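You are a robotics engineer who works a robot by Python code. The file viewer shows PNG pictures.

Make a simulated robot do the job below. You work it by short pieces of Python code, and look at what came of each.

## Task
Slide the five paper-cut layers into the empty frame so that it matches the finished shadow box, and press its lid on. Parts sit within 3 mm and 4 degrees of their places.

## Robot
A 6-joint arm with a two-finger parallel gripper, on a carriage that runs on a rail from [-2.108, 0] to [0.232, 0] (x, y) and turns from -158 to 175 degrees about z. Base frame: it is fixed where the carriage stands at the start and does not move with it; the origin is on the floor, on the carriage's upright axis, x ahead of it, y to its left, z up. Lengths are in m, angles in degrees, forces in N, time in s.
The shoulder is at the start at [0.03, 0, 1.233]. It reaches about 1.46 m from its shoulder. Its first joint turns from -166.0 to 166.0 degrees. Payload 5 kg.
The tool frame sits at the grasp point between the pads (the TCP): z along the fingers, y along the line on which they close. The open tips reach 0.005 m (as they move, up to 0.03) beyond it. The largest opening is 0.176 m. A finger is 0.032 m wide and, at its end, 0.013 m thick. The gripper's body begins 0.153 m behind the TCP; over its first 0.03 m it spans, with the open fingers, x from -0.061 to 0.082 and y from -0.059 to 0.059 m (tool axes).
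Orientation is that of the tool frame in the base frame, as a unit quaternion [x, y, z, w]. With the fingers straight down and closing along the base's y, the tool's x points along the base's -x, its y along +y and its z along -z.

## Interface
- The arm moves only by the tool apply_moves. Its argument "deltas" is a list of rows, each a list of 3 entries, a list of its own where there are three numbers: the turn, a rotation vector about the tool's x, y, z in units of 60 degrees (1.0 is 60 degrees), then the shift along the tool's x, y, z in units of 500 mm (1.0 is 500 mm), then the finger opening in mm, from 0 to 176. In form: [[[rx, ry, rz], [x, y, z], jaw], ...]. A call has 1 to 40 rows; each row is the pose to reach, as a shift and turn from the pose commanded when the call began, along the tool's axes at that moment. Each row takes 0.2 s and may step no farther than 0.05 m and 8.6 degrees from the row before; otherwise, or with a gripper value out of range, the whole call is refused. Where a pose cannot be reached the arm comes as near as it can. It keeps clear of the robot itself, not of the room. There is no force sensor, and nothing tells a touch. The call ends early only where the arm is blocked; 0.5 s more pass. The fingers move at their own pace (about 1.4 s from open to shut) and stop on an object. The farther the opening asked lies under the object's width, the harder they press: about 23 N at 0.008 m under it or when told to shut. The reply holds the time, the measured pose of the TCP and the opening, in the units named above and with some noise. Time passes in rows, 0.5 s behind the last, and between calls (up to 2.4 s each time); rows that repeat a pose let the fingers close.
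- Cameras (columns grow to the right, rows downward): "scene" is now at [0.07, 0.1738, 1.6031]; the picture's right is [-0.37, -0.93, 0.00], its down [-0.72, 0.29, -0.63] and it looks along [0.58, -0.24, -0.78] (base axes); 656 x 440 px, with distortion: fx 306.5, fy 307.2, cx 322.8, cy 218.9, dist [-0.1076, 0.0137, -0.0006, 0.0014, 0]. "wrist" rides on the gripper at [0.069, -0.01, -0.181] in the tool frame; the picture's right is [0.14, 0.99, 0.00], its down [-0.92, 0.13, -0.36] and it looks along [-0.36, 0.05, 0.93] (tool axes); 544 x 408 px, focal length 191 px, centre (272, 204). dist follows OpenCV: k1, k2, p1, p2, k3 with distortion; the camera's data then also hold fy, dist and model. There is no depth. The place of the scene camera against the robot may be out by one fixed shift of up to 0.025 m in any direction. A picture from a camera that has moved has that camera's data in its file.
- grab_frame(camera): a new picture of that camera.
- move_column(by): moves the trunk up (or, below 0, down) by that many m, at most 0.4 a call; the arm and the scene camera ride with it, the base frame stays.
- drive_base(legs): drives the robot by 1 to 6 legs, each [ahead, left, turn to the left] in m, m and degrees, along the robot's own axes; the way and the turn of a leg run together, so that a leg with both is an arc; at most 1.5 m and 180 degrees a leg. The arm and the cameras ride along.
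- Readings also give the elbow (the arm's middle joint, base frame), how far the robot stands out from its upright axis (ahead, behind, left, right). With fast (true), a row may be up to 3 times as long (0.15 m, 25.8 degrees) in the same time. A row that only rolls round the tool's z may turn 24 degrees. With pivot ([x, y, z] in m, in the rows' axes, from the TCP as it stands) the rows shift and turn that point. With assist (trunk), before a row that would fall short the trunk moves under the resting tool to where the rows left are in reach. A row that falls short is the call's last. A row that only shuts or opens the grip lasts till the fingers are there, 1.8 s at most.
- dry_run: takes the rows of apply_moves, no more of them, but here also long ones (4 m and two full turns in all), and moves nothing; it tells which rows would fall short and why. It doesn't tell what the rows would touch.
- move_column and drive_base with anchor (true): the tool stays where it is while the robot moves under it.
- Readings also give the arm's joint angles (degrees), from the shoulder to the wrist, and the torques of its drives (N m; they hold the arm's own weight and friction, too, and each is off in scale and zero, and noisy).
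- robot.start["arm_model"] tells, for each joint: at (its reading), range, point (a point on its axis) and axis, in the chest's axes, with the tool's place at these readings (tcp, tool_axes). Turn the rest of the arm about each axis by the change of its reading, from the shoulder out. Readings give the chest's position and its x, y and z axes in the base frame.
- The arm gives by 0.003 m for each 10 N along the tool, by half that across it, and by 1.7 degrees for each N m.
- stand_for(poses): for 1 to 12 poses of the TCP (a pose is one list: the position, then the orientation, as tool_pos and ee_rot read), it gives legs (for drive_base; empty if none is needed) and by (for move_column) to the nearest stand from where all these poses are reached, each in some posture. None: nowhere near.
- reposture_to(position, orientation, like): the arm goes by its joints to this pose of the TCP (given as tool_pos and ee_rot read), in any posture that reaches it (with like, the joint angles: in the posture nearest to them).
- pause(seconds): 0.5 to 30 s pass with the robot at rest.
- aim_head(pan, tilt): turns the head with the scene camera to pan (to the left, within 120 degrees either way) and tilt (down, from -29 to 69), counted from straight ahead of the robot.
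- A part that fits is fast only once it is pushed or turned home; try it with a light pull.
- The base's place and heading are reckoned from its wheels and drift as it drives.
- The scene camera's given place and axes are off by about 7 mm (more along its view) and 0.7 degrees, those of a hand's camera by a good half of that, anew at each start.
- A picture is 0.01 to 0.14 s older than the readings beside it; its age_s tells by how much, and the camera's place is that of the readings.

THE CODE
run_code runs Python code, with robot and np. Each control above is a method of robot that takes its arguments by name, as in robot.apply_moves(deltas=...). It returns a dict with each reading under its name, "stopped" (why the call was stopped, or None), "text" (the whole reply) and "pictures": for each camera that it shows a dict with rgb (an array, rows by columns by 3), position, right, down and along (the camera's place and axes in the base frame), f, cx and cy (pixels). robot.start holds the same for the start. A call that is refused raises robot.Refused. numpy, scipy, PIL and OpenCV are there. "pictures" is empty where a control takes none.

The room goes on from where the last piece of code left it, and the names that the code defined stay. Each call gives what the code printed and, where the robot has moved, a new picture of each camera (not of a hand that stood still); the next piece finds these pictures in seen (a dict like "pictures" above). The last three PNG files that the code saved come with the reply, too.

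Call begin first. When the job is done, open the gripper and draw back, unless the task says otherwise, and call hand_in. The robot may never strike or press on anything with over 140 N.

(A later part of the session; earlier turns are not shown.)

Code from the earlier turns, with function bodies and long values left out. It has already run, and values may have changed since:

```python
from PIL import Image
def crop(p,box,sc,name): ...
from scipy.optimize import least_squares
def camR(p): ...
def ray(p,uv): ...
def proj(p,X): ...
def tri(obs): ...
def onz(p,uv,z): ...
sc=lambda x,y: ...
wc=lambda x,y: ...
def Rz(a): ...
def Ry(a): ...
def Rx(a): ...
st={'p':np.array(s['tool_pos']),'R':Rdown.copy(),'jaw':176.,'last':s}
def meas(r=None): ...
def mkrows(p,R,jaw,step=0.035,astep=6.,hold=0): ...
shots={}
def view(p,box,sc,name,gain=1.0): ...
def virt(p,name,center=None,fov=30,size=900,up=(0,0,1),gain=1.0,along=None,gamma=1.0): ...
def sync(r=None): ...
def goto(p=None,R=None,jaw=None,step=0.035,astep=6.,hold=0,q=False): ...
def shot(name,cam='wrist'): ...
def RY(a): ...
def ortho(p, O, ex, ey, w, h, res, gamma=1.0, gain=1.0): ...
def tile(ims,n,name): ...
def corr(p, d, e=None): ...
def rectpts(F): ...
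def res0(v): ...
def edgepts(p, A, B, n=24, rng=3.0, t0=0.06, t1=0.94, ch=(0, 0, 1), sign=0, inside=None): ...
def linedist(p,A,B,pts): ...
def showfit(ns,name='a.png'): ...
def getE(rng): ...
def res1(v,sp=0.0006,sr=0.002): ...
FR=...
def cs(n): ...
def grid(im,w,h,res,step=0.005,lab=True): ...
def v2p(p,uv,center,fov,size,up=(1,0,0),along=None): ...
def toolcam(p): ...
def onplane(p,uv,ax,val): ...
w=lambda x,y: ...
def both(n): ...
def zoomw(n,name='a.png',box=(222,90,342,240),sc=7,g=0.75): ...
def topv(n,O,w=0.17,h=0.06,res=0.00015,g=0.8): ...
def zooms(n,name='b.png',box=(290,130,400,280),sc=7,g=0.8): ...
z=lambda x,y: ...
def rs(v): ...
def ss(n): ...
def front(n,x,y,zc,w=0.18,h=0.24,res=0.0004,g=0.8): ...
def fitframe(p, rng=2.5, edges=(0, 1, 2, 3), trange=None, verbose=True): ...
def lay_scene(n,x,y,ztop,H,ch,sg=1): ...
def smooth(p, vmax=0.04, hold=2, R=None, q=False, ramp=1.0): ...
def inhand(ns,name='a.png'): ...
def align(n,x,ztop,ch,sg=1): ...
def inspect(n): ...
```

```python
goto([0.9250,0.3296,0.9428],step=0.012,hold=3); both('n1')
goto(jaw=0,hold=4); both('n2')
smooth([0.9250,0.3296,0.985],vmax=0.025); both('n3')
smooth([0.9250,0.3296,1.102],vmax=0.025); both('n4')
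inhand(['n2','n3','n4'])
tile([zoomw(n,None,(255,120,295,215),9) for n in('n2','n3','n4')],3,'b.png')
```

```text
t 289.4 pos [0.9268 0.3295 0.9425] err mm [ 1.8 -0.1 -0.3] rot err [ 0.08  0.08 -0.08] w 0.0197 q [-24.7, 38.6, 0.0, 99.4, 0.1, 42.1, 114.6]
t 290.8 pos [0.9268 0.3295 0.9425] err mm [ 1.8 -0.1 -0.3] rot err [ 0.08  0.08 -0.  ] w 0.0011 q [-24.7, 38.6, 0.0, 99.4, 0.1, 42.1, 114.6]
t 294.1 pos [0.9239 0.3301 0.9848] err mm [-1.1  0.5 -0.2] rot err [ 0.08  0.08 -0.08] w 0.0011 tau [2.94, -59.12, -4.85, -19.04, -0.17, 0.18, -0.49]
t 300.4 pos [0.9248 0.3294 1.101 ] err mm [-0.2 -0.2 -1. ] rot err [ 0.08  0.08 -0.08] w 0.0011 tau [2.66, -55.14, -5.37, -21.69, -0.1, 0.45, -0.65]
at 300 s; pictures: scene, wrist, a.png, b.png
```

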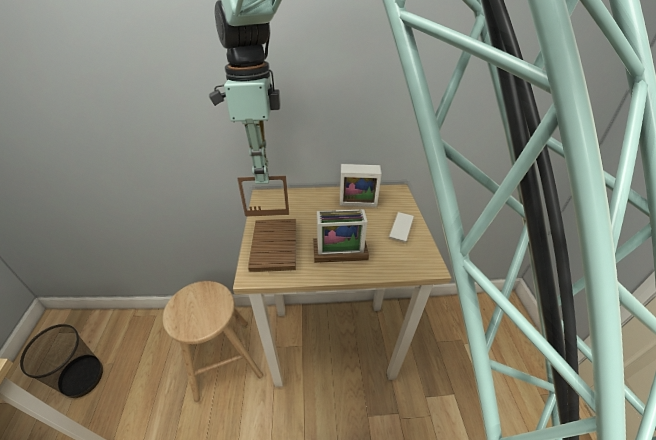

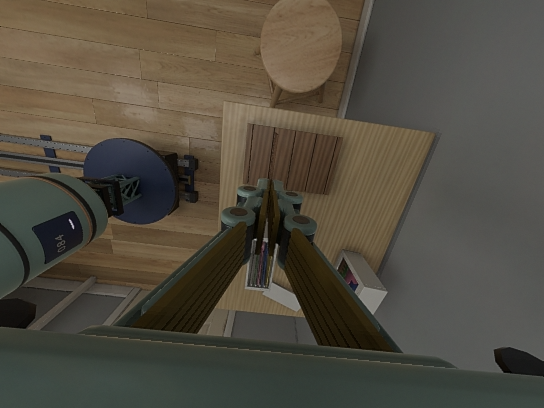

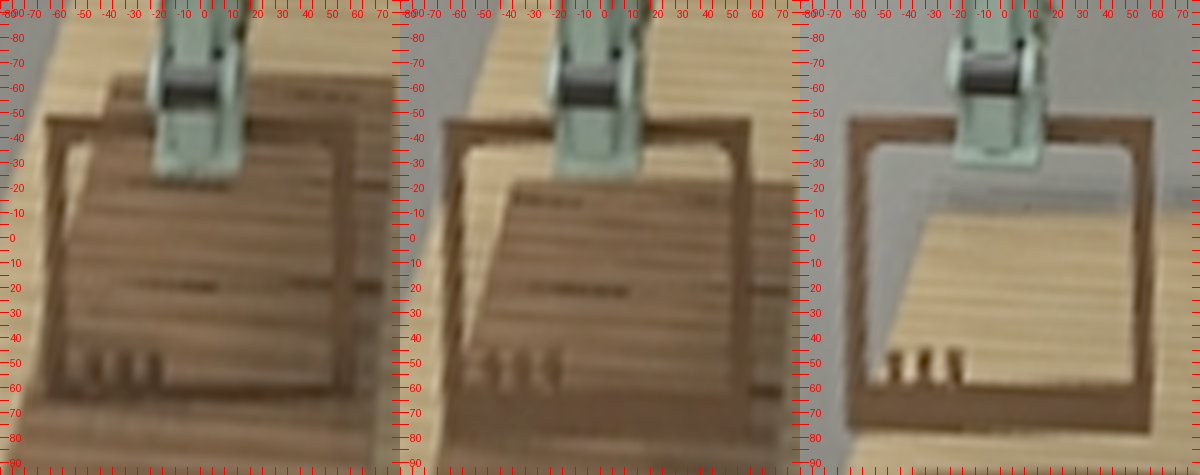

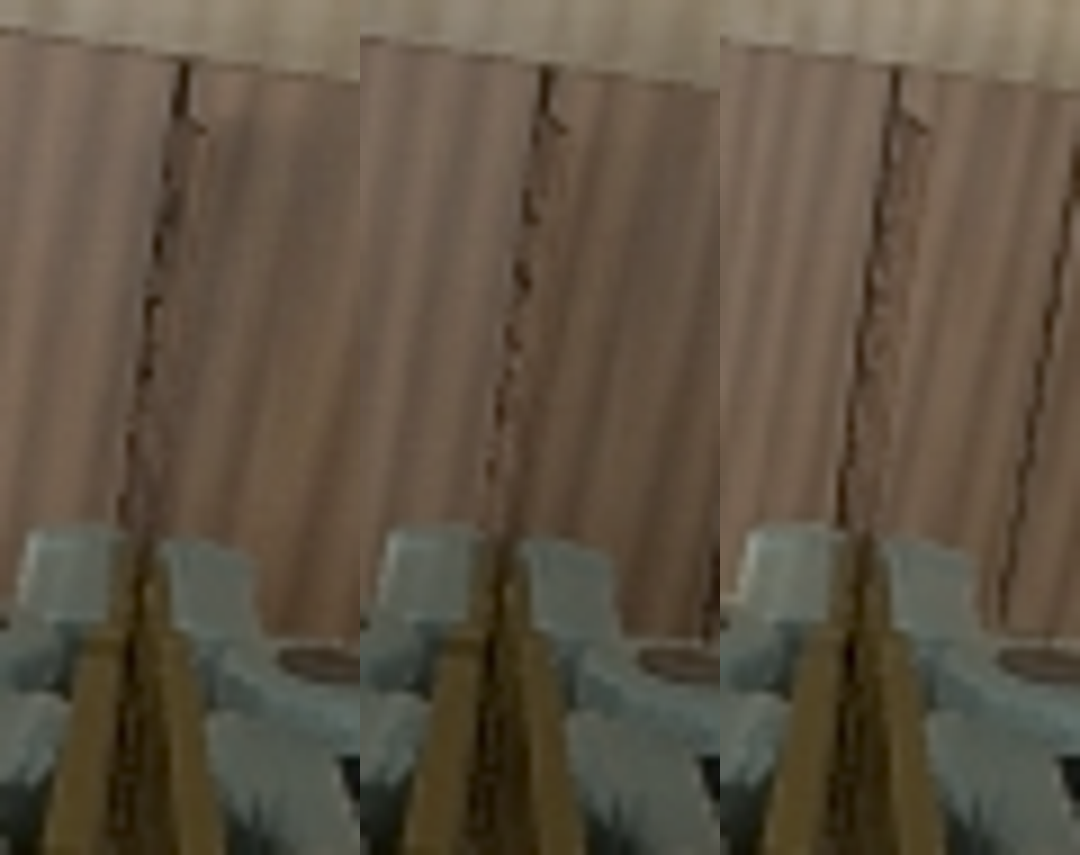

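```python
smooth([0.9120,0.1198,1.102],vmax=0.035); both('n5')
smooth([0.9120,0.1198,1.088],vmax=0.025,hold=3); both('n6')
align('n6',0.9128,1.075,(0,-0.7,-0.3))
inhand(['n4','n5','n6'],'b.png')
```

```text
t 308.1 pos [0.913  0.1193 1.1012] err mm [ 1.  -0.5 -0.8] rot err [ 0.08  0.08 -0.08] w 0.0011 tau [3.31, -49.63, -6.13, -20.38, 0.12, 0.08, -0.49]
t 310.4 pos [0.9125 0.1187 1.0891] err mm [ 0.5 -1.1  1.1] rot err [ 0.08  0.08 -0.08] w 0.0011 tau [3.46, -50.32, -4.93, -19.59, 0.18, 0.2, -0.54]
 edge at rim height 61.28 mm, slope -0.33 deg, n 30, sd 0.68
 edge at rim height -61.39 mm, slope -0.64 deg, n 25, sd 0.58
 frame edges [-71.39  69.96]  layer centre - frame centre (y, mm): 0.66
cam corr mm [-0.61 -0.28  0.48] deg [-0.02  0.04 -0.03] rms 0.38
 cam [0.9068 0.1846 1.2663] -> TCP about [0.9124 0.1194 1.0891]
at 310 s; pictures: scene, wrist, a.png, b.png
```

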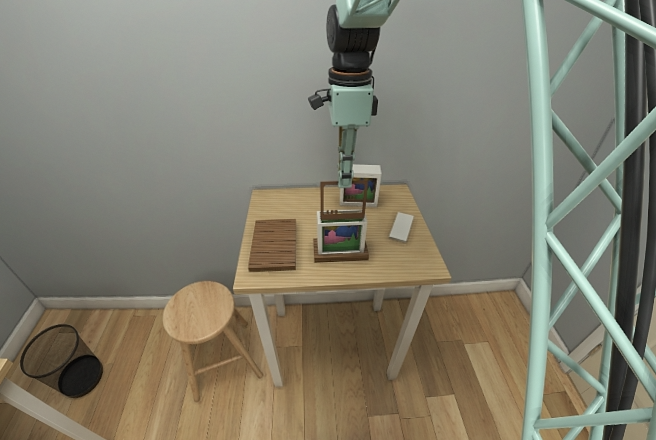

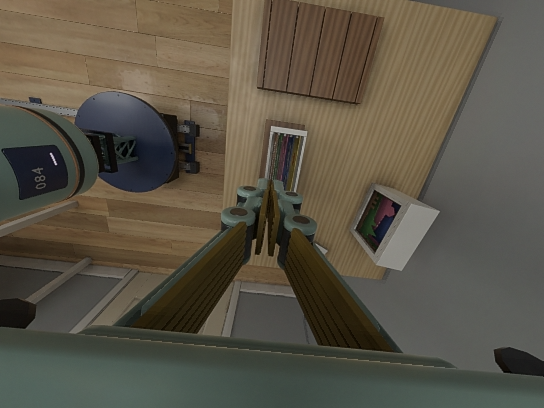

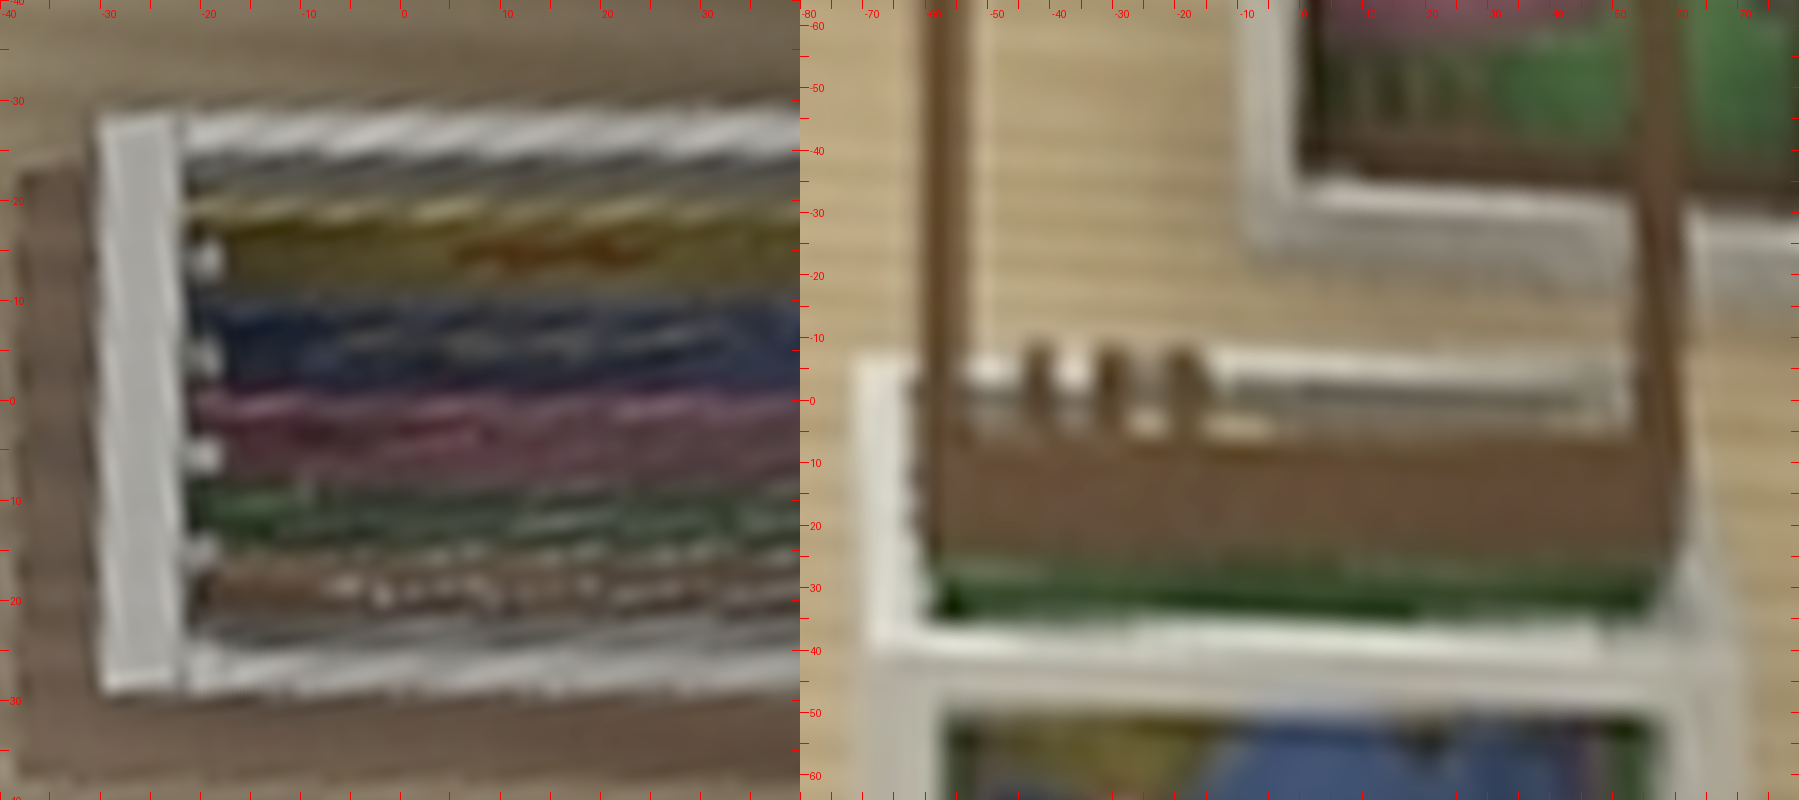

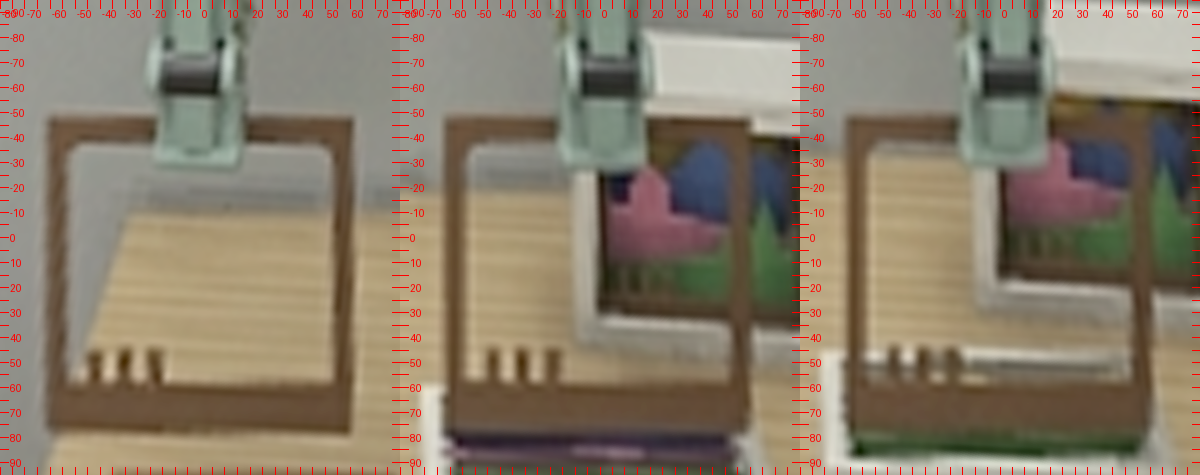

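```python
smooth(st['p']+[0.0007,0.0001,0],hold=2)
smooth(st['p']+[0,0,-0.023],vmax=0.015); both('n7')
inhand(['n6','n7'])
tile([zoomw(n,None,(250,110,310,215),8) for n in('n6','n7')],2,'b.png')
```

```text
t 312.1 pos [0.9129 0.1188 1.0888] err mm [ 0.2 -1.1  0.8] rot err [ 0.08  0.08 -0.08] w 0.0011 tau [2.91, -49.53, -4.27, -19.99, -0.02, 0.38, -0.35]
t 315.2 pos [0.9131 0.1199 1.0656] err mm [0.4 0.  0.6] rot err [ 0.08  0.08 -0.08] w 0.0011 tau [2.85, -50.68, -4.68, -20.42, -0.06, 0.39, -0.68]
at 315 s; pictures: scene, wrist, a.png, b.png
```

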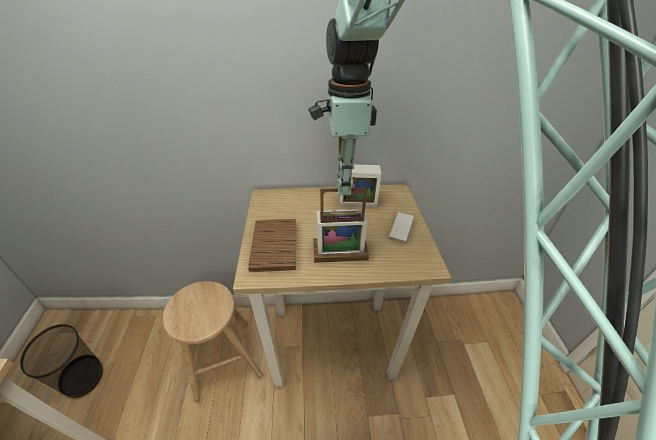

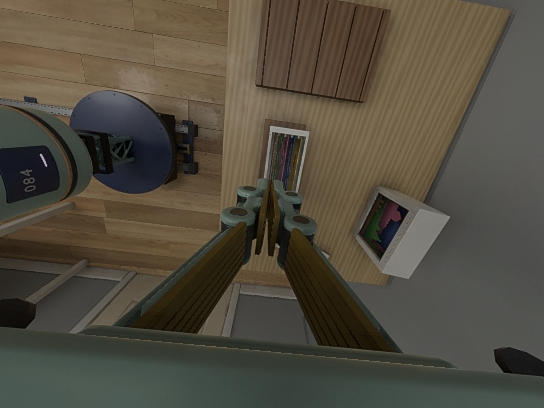

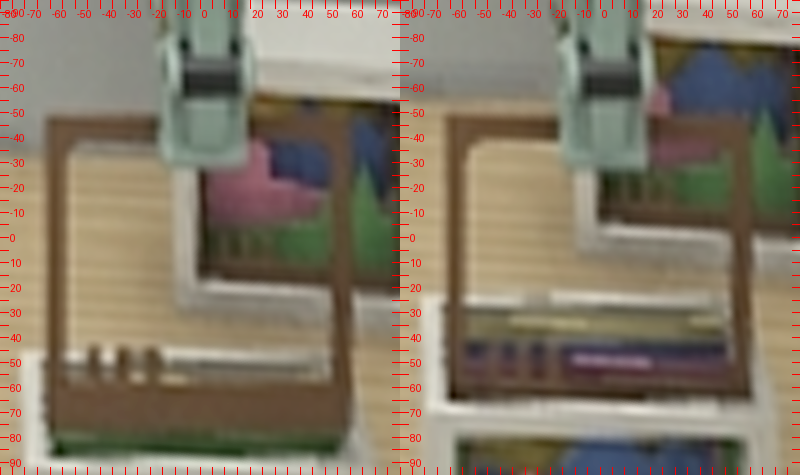

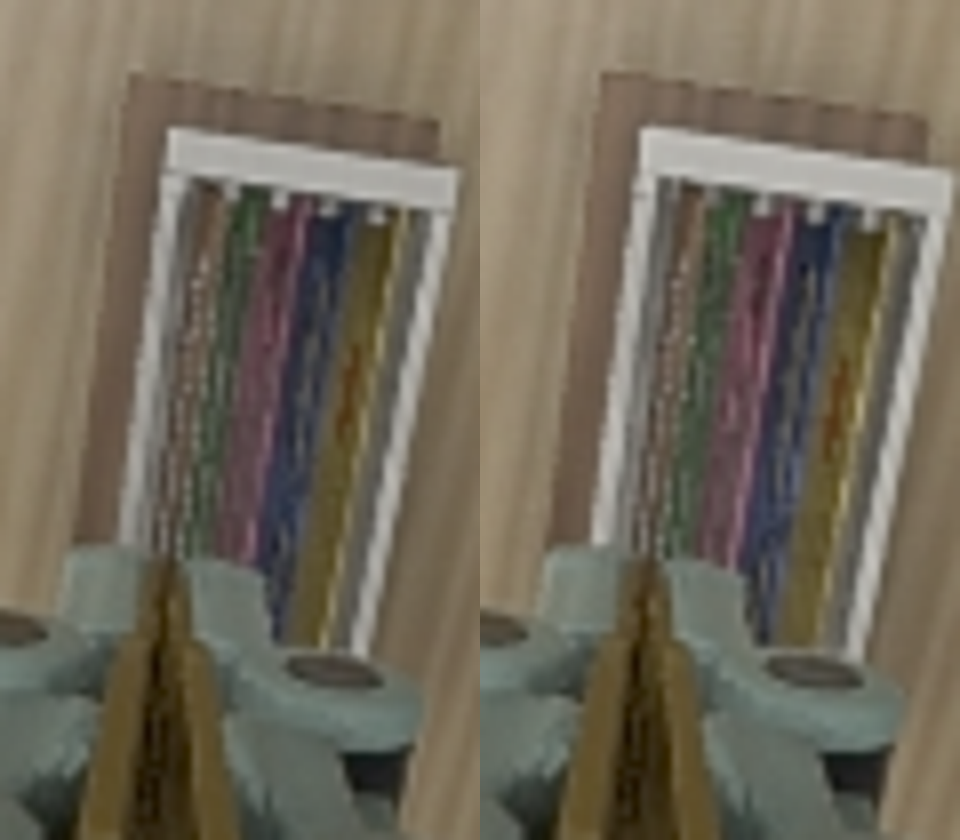

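```python
smooth([st['p'][0],st['p'][1],0.969],vmax=0.025); both('n8')
goto(jaw=12,hold=2)
goto(st['p']+[0,0,0.025],step=0.01)
inspect('n9')
tile([front(n,0.9128,0.1203,0.90,h=0.2) for n in('n8','n9')],2,'b.png')
```

```text
t 320.7 pos [0.9117 0.1198 0.971 ] err mm [-1.  -0.1  2. ] rot err [ 0.08  0.08 -0.08] w 0.0011 tau [2.8, -51.27, -4.4, -15.5, -0.06, 0.3, -0.29]
t 321.7 pos [0.9119 0.1189 0.9708] err mm [-0.8 -1.   1.8] rot err [ 0.08  0.08 -0.  ] w 0.0117 q [-9.7, 32.1, 0.0, 109.0, 0.0, 39.0, 99.7]
t 322.8 pos [0.9128 0.12   0.9927] err mm [ 0.1  0.1 -1.3] rot err [ 0.08  0.08 -0.  ] w 0.0121 q [-9.8, 30.7, 0.0, 108.2, 0.1, 41.2, 99.7]
t 323.9 pos [0.9239 0.0545 0.9943] err mm [-1.1 -0.5 -0.7] rot err [ 0.16  0.16 -0.  ] w 0.0801 q [-4.4, 30.9, 0.0, 107.6, 0.2, 41.6, 94.2]
cam corr mm [-0.01 -1.44 -0.18] deg [-0.05  0.02  0.  ] rms 0.44
TCP by camera minus tracked [ 0.1267 -0.2372 -1.0659]
at 324 s; pictures: scene, wrist, a.png, b.png
```

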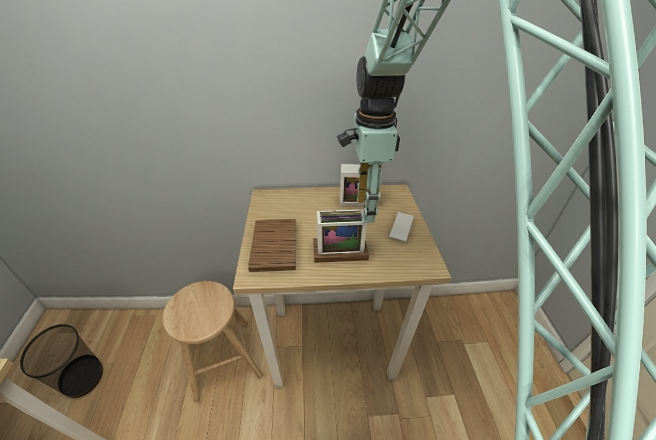

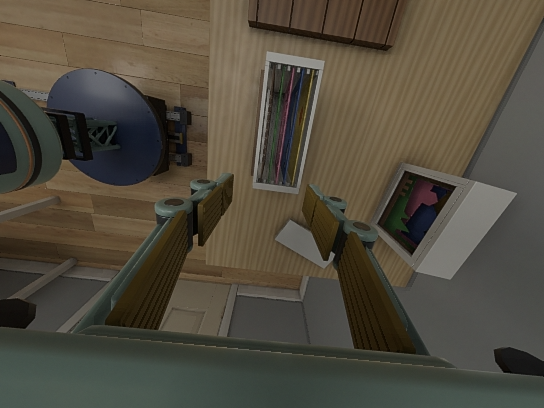

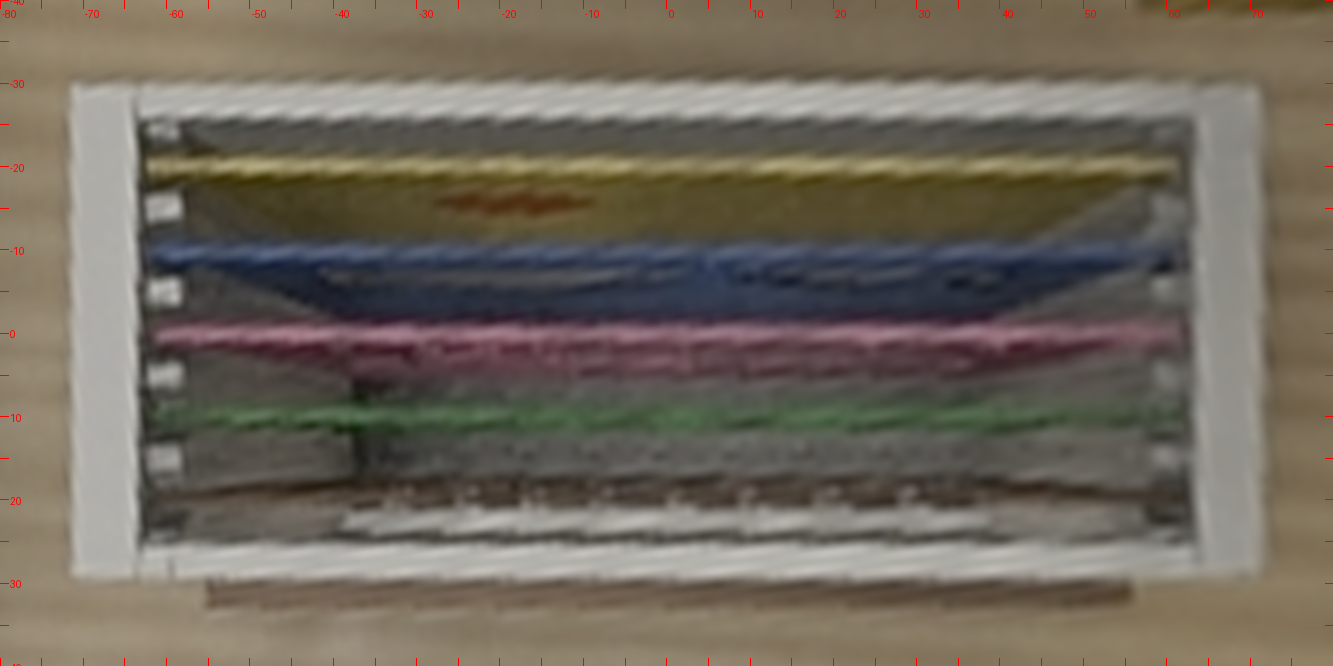

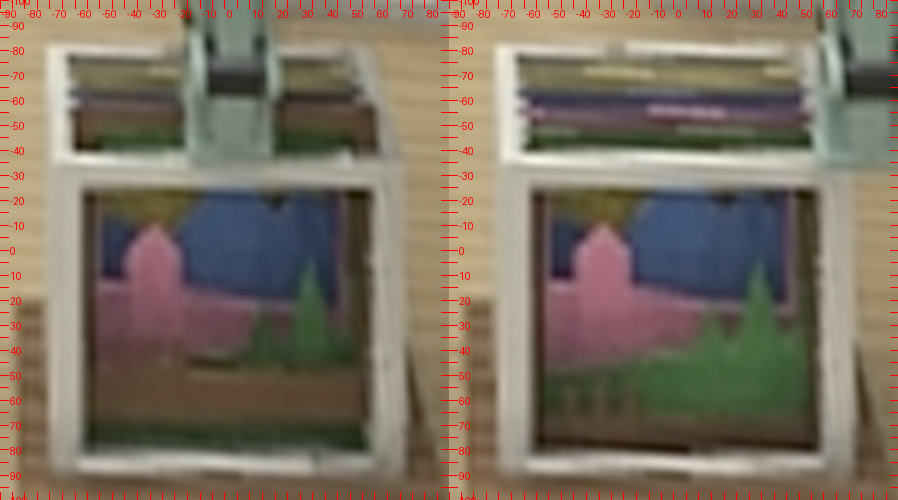

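```python
goto([0.925,0.0,1.0],jaw=120)
goto([1.03,-0.16,1.0],hold=2); both('l0')
goto([1.02,-0.16,0.89],hold=3); both('l1')
goto([0.93,-0.16,0.89],hold=3); both('l2')
goto([1.0,-0.26,0.89],hold=3); both('l3')
goto([1.0,-0.09,0.89],hold=3); both('l4')
tile([virt(cs('l%d'%i),None,[1.04,-0.11,0.805],50,600,up=(1,0,0),gamma=0.8) for i in range(5)],3,'a.png')
```

```text
t 324.8 pos [0.9241 0.0002 0.9998] err mm [-0.9  0.2 -0.2] rot err [ 0.49  0.   -0.  ] w 0.1201 q [0.2, 30.4, 0.0, 107.7, 0.8, 42.0, 89.2]
t 326.8 pos [ 1.0304 -0.1601  0.9996] err mm [ 0.4 -0.1 -0.4] rot err [-0.    0.16 -0.16] w 0.1201 q [11.0, 38.8, 0.0, 90.0, 0.1, 51.3, 78.8]
t 328.4 pos [ 1.0212 -0.1597  0.8901] err mm [1.2 0.3 0.1] rot err [-0.08  0.24 -0.16] w 0.1201 q [11.0, 44.3, 0.0, 94.9, 0.0, 40.9, 78.8]
t 329.7 pos [ 0.9305 -0.1596  0.8907] err mm [0.5 0.4 0.7] rot err [-0.08  0.08 -0.16] w 0.1201 q [12.4, 38.9, 0.0, 108.0, 0.1, 33.1, 77.4]
t 331.2 pos [ 0.9988 -0.2611  0.8904] err mm [-1.2 -1.1  0.4] rot err [-0.    0.32 -0.16] w 0.1201 q [18.2, 44.6, 0.0, 94.0, 0.1, 41.6, 71.6]
t 332.9 pos [ 1.0005 -0.0906  0.889 ] err mm [ 0.5 -0.6 -1. ] rot err [-0.08  0.08 -0.  ] w 0.1201 q [6.4, 42.3, 0.0, 99.5, -0.2, 38.2, 83.6]
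at 333 s; pictures: scene, wrist, a.png
```

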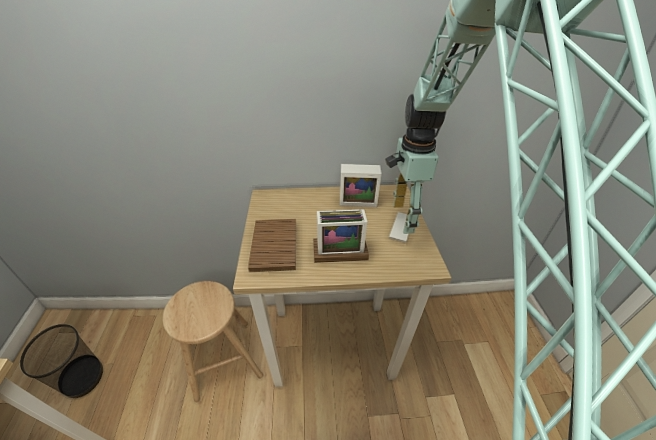

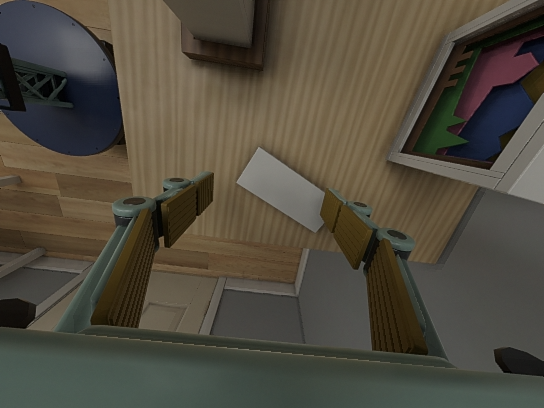

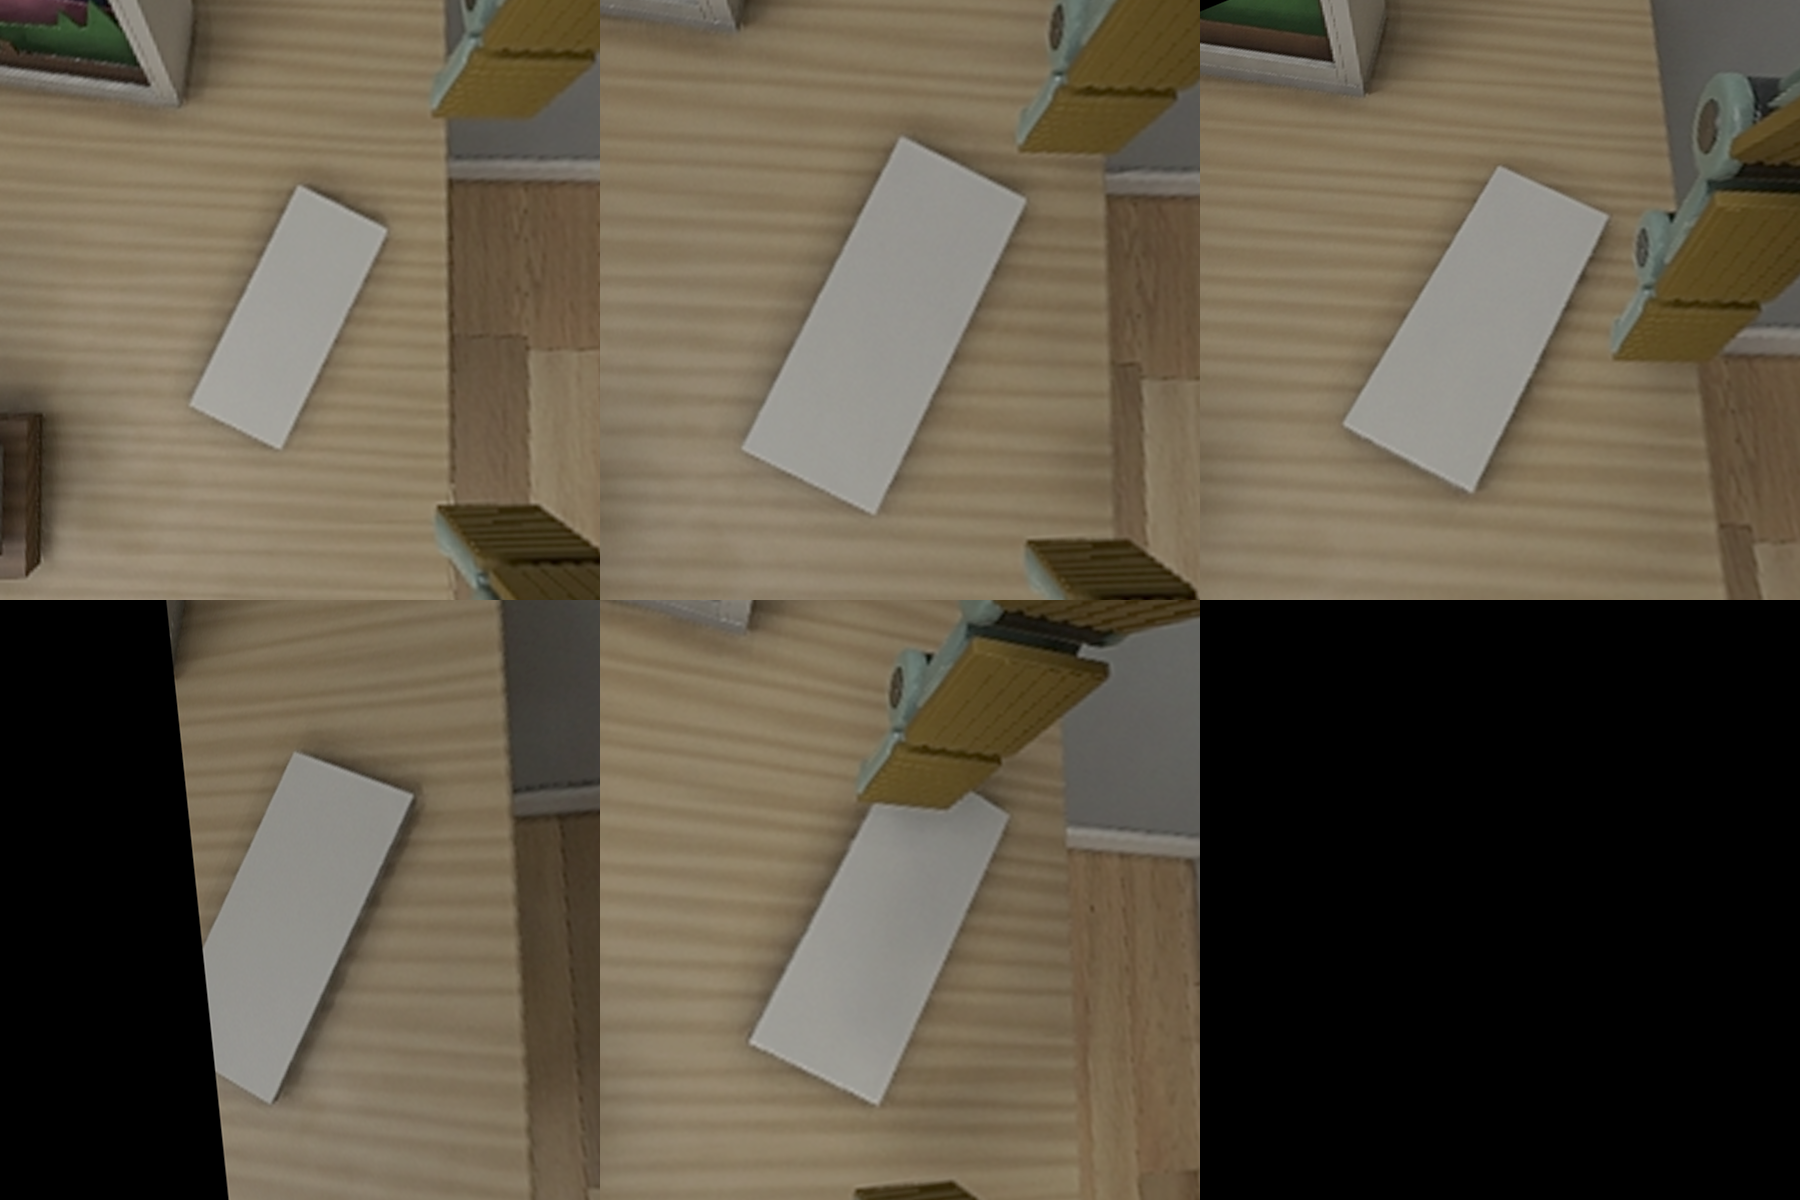

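```python
pts={'A':{0:(299,184),1:(902,137),2:(1499,166),3:(295,752)},'B':{0:(388,230),1:(1027,201),2:(1609,216),3:(414,795),4:(1010,816)},
'C':{0:(280,450),1:(875,515),2:(1473,490),3:(271,1104),4:(879,1105)},'D':{0:(189,405),1:(742,448),2:(1343,424),4:(750,1042)},
'refBFR':{0:(180,106),1:(738,31),2:(1366,96),4:(747,632)}}
LC={}
for k,v in pts.items():
    X,er=tri([(cs('l%d'%i),v2p(cs('l%d'%i),uv,[1.04,-0.11,0.805],50,600)) for i,uv in v.items()]); LC[k]=X; print(k,X,np.round(er,1))
cen=np.mean([LC[k] for k in 'ABCD'],0); u=(LC['A']-LC['D']+LC['B']-LC['C'])/2; v=(LC['B']-LC['A']+LC['C']-LC['D'])/2
print(cen,np.linalg.norm(u),np.linalg.norm(v),np.degrees(np.arctan2(u[1],u[0])),np.degrees(np.arctan2(v[1],v[0])))
for i,uv in((0,(450,300)),(1,(1110,300)),(2,(1702,380)),(3,(515,900)),(4,(1070,900))):
    p=cs('l%d'%i); print(i,onz(p,v2p(p,uv,[1.04,-0.11,0.805],50,600),0.797),onz(p,v2p(p,uv,[1.04,-0.11,0.805],50,600),0.80))
```

```text
A [ 1.1059 -0.1096  0.8121] [0.3 0.6 0.7 1. ]
B [ 1.0803 -0.1609  0.8118] [0.3 0.6 0.7 0.6 0.2]
C [ 0.956  -0.0993  0.8122] [0.6 0.6 0.8 1.  0.3]
D [ 0.9815 -0.0481  0.8133] [0.5 1.  0.4 0.1]
refBFR [ 1.1535 -0.041   0.803 ] [0.8 0.6 0.4 0.4]
[ 1.0309 -0.1045  0.8124] 0.13874380259483612 0.05724733580135948 -26.333801739270125 -116.52151294809536
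0 [ 1.0405 -0.1999  0.797 ] [ 1.0403 -0.1991  0.8   ]
1 [ 1.0412 -0.2009  0.797 ] [ 1.0409 -0.1998  0.8   ]
2 [ 1.0071 -0.2006  0.797 ] [ 1.0062 -0.1995  0.8   ]
3 [ 1.0367 -0.1986  0.797 ] [ 1.0362 -0.1985  0.8   ]
4 [ 1.0457 -0.1997  0.797 ] [ 1.0452 -0.1977  0.8   ]
at 333 s; pictures: none, as the robot has not moved
```

```python
goto([0.95,-0.20,1.0])
goto([0.95,-0.27,1.0],RY(90),jaw=120)
Rl=Rx(55)@RY(90)
print(robot.dry_run(deltas=mkrows([0.95,-0.28,0.92],Rl,120))['text'])
goto([0.95,-0.28,0.92],Rl,hold=2)
goto([0.95,-0.27,0.83],Rl,hold=3); both('l5')
print(cs('l5')['position'])
virt(cs('l5'),'a.png',cen,32,1100,gamma=0.8)
```

```text
t 334.4 pos [ 0.949  -0.2013  0.9996] err mm [-1.  -1.3 -0.4] rot err [ 0.41 -0.24 -0.  ] w 0.1201 q [15.3, 33.8, 0.0, 100.6, 0.6, 45.5, 74.2]
t 340.8 pos [ 0.9495 -0.2698  1.0006] err mm [-0.5  0.2  0.6] rot err [ 0.16 -0.16  0.24] w 0.1201 q [20.1, 35.3, 0.0, 97.5, 0.3, 47.2, -110.5]
every row is in reach
t 343.5 pos [ 0.9491 -0.2811  0.9199] err mm [-0.9 -1.1 -0.1] rot err [-0.17  0.18 -0.18] w 0.1201 q [36.6, 57.4, 0.0, 79.8, 41.1, 84.7, -146.7]
t 344.8 pos [ 0.95   -0.2709  0.8284] err mm [ 0.  -0.9 -1.6] rot err [ 0.2   0.11 -0.03] w 0.1201 q [36.2, 63.2, 0.0, 79.9, 42.2, 80.5, -150.5]
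[ 0.9558 -0.4517  0.8778]
at 345 s; pictures: scene, wrist, a.png
```

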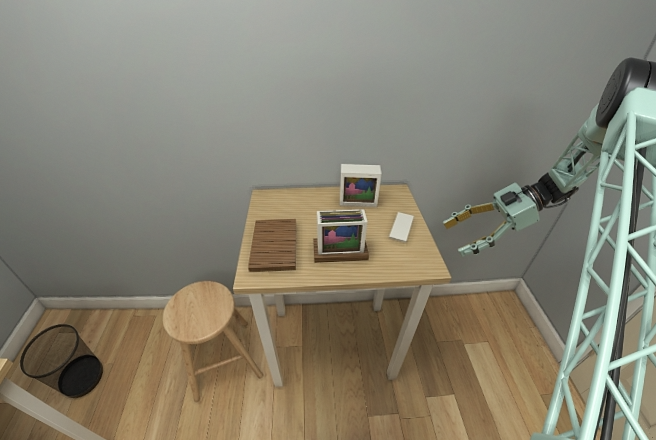

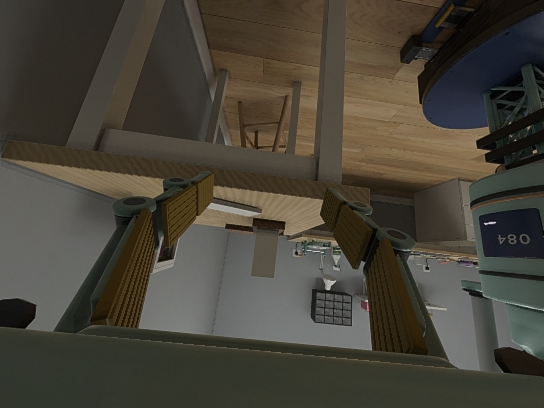

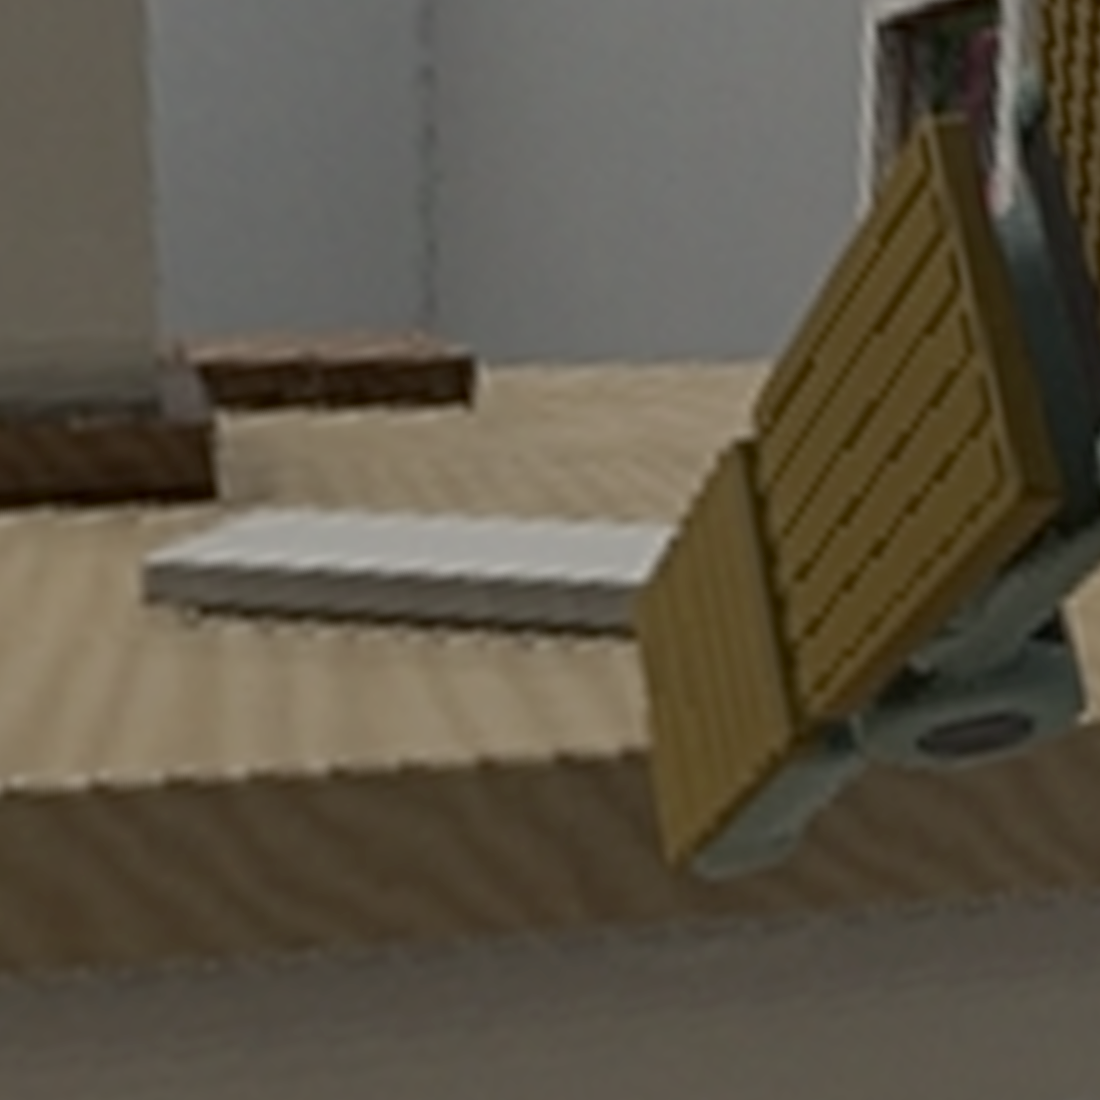

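```python
goto([1.02,-0.25,0.83],Rl,hold=3); both('l6')
goto([1.02,-0.27,0.795],Rl,hold=3); both('l7')
uh=u/np.linalg.norm(u); uh[2]=0
mid=(LC['B']+LC['C'])/2
ims=[grid(ortho(cs(n),[mid[0],mid[1],0.805],uh,(0,0,-1),0.17,0.05,0.0001,0.7),0.17,0.05,0.0001) for n in('l6','l7')]
tile(ims,1,'a.png')
for n in('l6','l7'):
    p=cs(n); A=np.array([0.96,-0.2,0.80]);B=np.array([1.06,-0.2,0.80])
    pts=edgepts(p,A,B,rng=3,ch=(0.5,0.5,0),sign=1,inside=np.array([1,-0.2,0.85])); print(n,p['position'],np.median([onplane(p,uv,1,-0.1995)[2] for uv in pts]))
```

```text
t 346.2 pos [ 1.0197 -0.2506  0.8296] err mm [-0.3 -0.6 -0.4] rot err [0.12 0.18 0.  ] w 0.1201 q [32.8, 66.3, 0.0, 71.0, 43.9, 83.2, -144.8]
t 347.2 pos [ 1.02   -0.2703  0.7938] err mm [ 0.  -0.3 -1.2] rot err [ 0.2   0.11 -0.03] w 0.1201 q [33.8, 69.5, 0.0, 67.9, 43.3, 83.6, -145.4]
l6 [ 1.0256 -0.4316  0.8775] 0.8003742207327773
l7 [ 1.0255 -0.4512  0.8424] 0.799645901528726
at 347 s; pictures: scene, wrist, a.png
```

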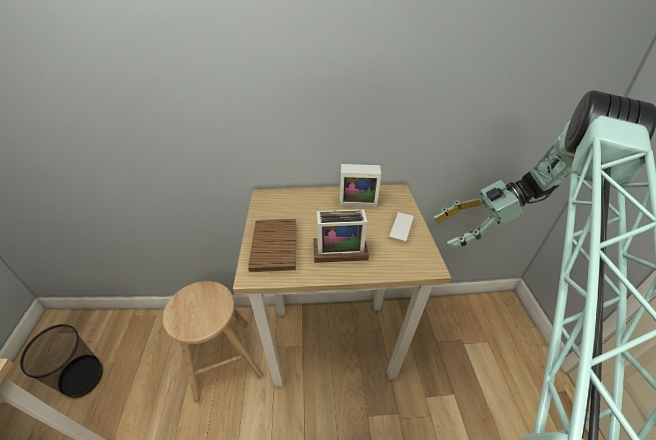

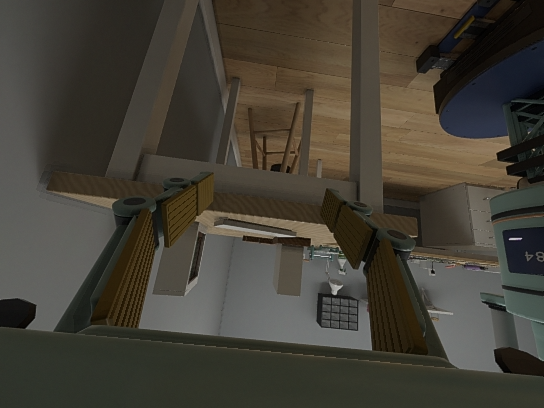

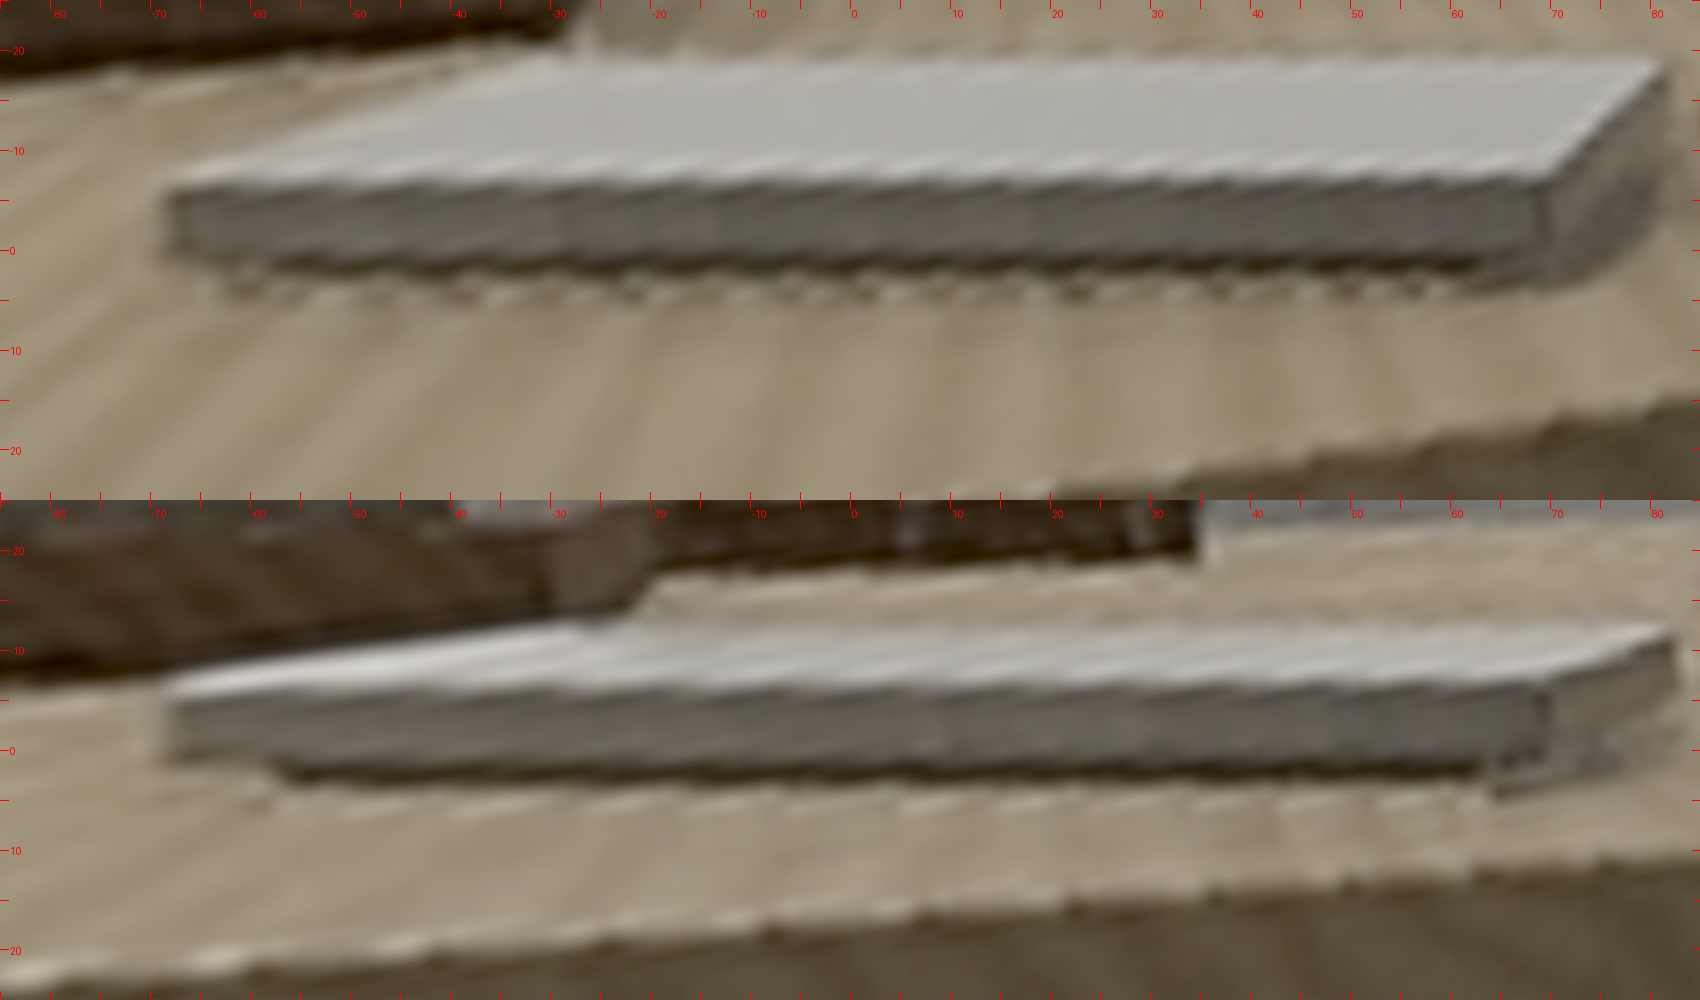

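```python
goto([1.0,-0.28,0.95],Rl)
goto([0.97,-0.24,1.0],RY(90),hold=1)
RLID=RY(-26.4)
goto([0.99,-0.14,1.0],RLID,jaw=84)
goto([cen[0],cen[1],0.90],hold=2)
goto([cen[0],cen[1],0.855],step=0.02,hold=3); both('l8')
def fitrect(p,F,rng=2.5,edges=(0,1,2,3),trange=None,free=(0,1,3)):
    F=np.array(F,float)
    for it in range(2):
        C=rectpts(F)
        EE={i:edgepts(p,C[i],C[(i+1)%4],rng=rng,sign=1,inside=C.mean(0),ch=(-0.3,0,1.3),**(trange or {}).get(i,{})) for i in edges}
        def r_(v):
            G=F.copy(); G[list(free)]=v; C=rectpts(G)
            return np.concatenate([(linedist(p,C[i],C[(i+1)%4],EE[i])-0.18)/0.3 for i in edges if len(EE[i])])
        oo=least_squares(r_,F[list(free)],x_scale=0.001,loss='soft_l1'); F[list(free)]=oo.x
    return F,oo.fun.std()
FL=np.r_[cen[:2],0.812,np.radians(63.6),FR[4],FR[5]]
for n in('l0','l1','l2','l8'):
    F,sd=fitrect(cs(n),FL,free=(0,1,3,4,5)); print(n,F,np.degrees(F[3]),sd)
# the lid in the tool frame
def lidtool(n,zt,name='a.png'):
    p=toolcam(shots[n]); im=grid(ortho(p,[0,0,zt],(-1,0,0),(0,-1,0),0.17,0.10,0.00012,0.8),0.17,0.10,0.00012)
    if name: Image.fromarray(im).save(name)
    return im
lidtool('l8',0.043)
F,sd=fitrect(toolcam(shots['l8']),[0,0,0.043,np.pi/2,FR[4],FR[5]],free=(0,1,2,3)); print(F,np.degrees(F[3]),sd)
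```

```text
t 348.7 pos [ 1.0007 -0.2793  0.9496] err mm [ 0.7  0.7 -0.4] rot err [-0.28  0.07 -0.14] w 0.1201 q [34.8, 58.5, 0.0, 72.3, 42.1, 88.4, -141.5]
t 351.2 pos [ 0.9698 -0.2395  0.9999] err mm [-0.2  0.5 -0.1] rot err [0.   0.   0.16] w 0.1201 q [17.4, 36.0, 0.0, 96.2, 0.0, 47.9, -107.7]
t 355.6 pos [ 0.9897 -0.1411  0.9995] err mm [-0.3 -1.1 -0.5] rot err [-0.2   0.16 -0.31] w 0.0839 q [10.0, 35.7, 0.0, 96.6, -0.3, 47.8, 16.8]
t 357.0 pos [ 1.0303 -0.104   0.9009] err mm [-0.6  0.5  0.9] rot err [-0.2   0.16  0.05] w 0.0839 q [7.1, 43.7, 0.0, 94.4, -0.3, 42.2, 19.5]
t 358.2 pos [ 1.0305 -0.1043  0.8559] err mm [-0.4  0.2  0.9] rot err [-0.09  0.14  0.05] w 0.0839 q [7.1, 46.5, 0.0, 95.2, -0.2, 38.5, 19.4]
l0 [ 1.0308 -0.1036  0.812   1.113   0.1389  0.057 ] 63.767890263250266 0.19450626899854434
l1 [ 1.0314 -0.1048  0.812   1.113   0.1392  0.0572] 63.77006614841823 0.21741399582781679
l2 [ 1.0316 -0.1036  0.812   1.1125  0.1395  0.0575] 63.7408471570789 0.22265512972831264
l8 [ 1.0311 -0.1038  0.812   1.1116  0.1387  0.057 ] 63.68945298012786 0.3851383229092233
[-0.0002  0.0001  0.0417  1.5669  0.1394  0.0576] 89.7778113271944 0.39801779068604876
at 358 s; pictures: scene, wrist, a.png
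```

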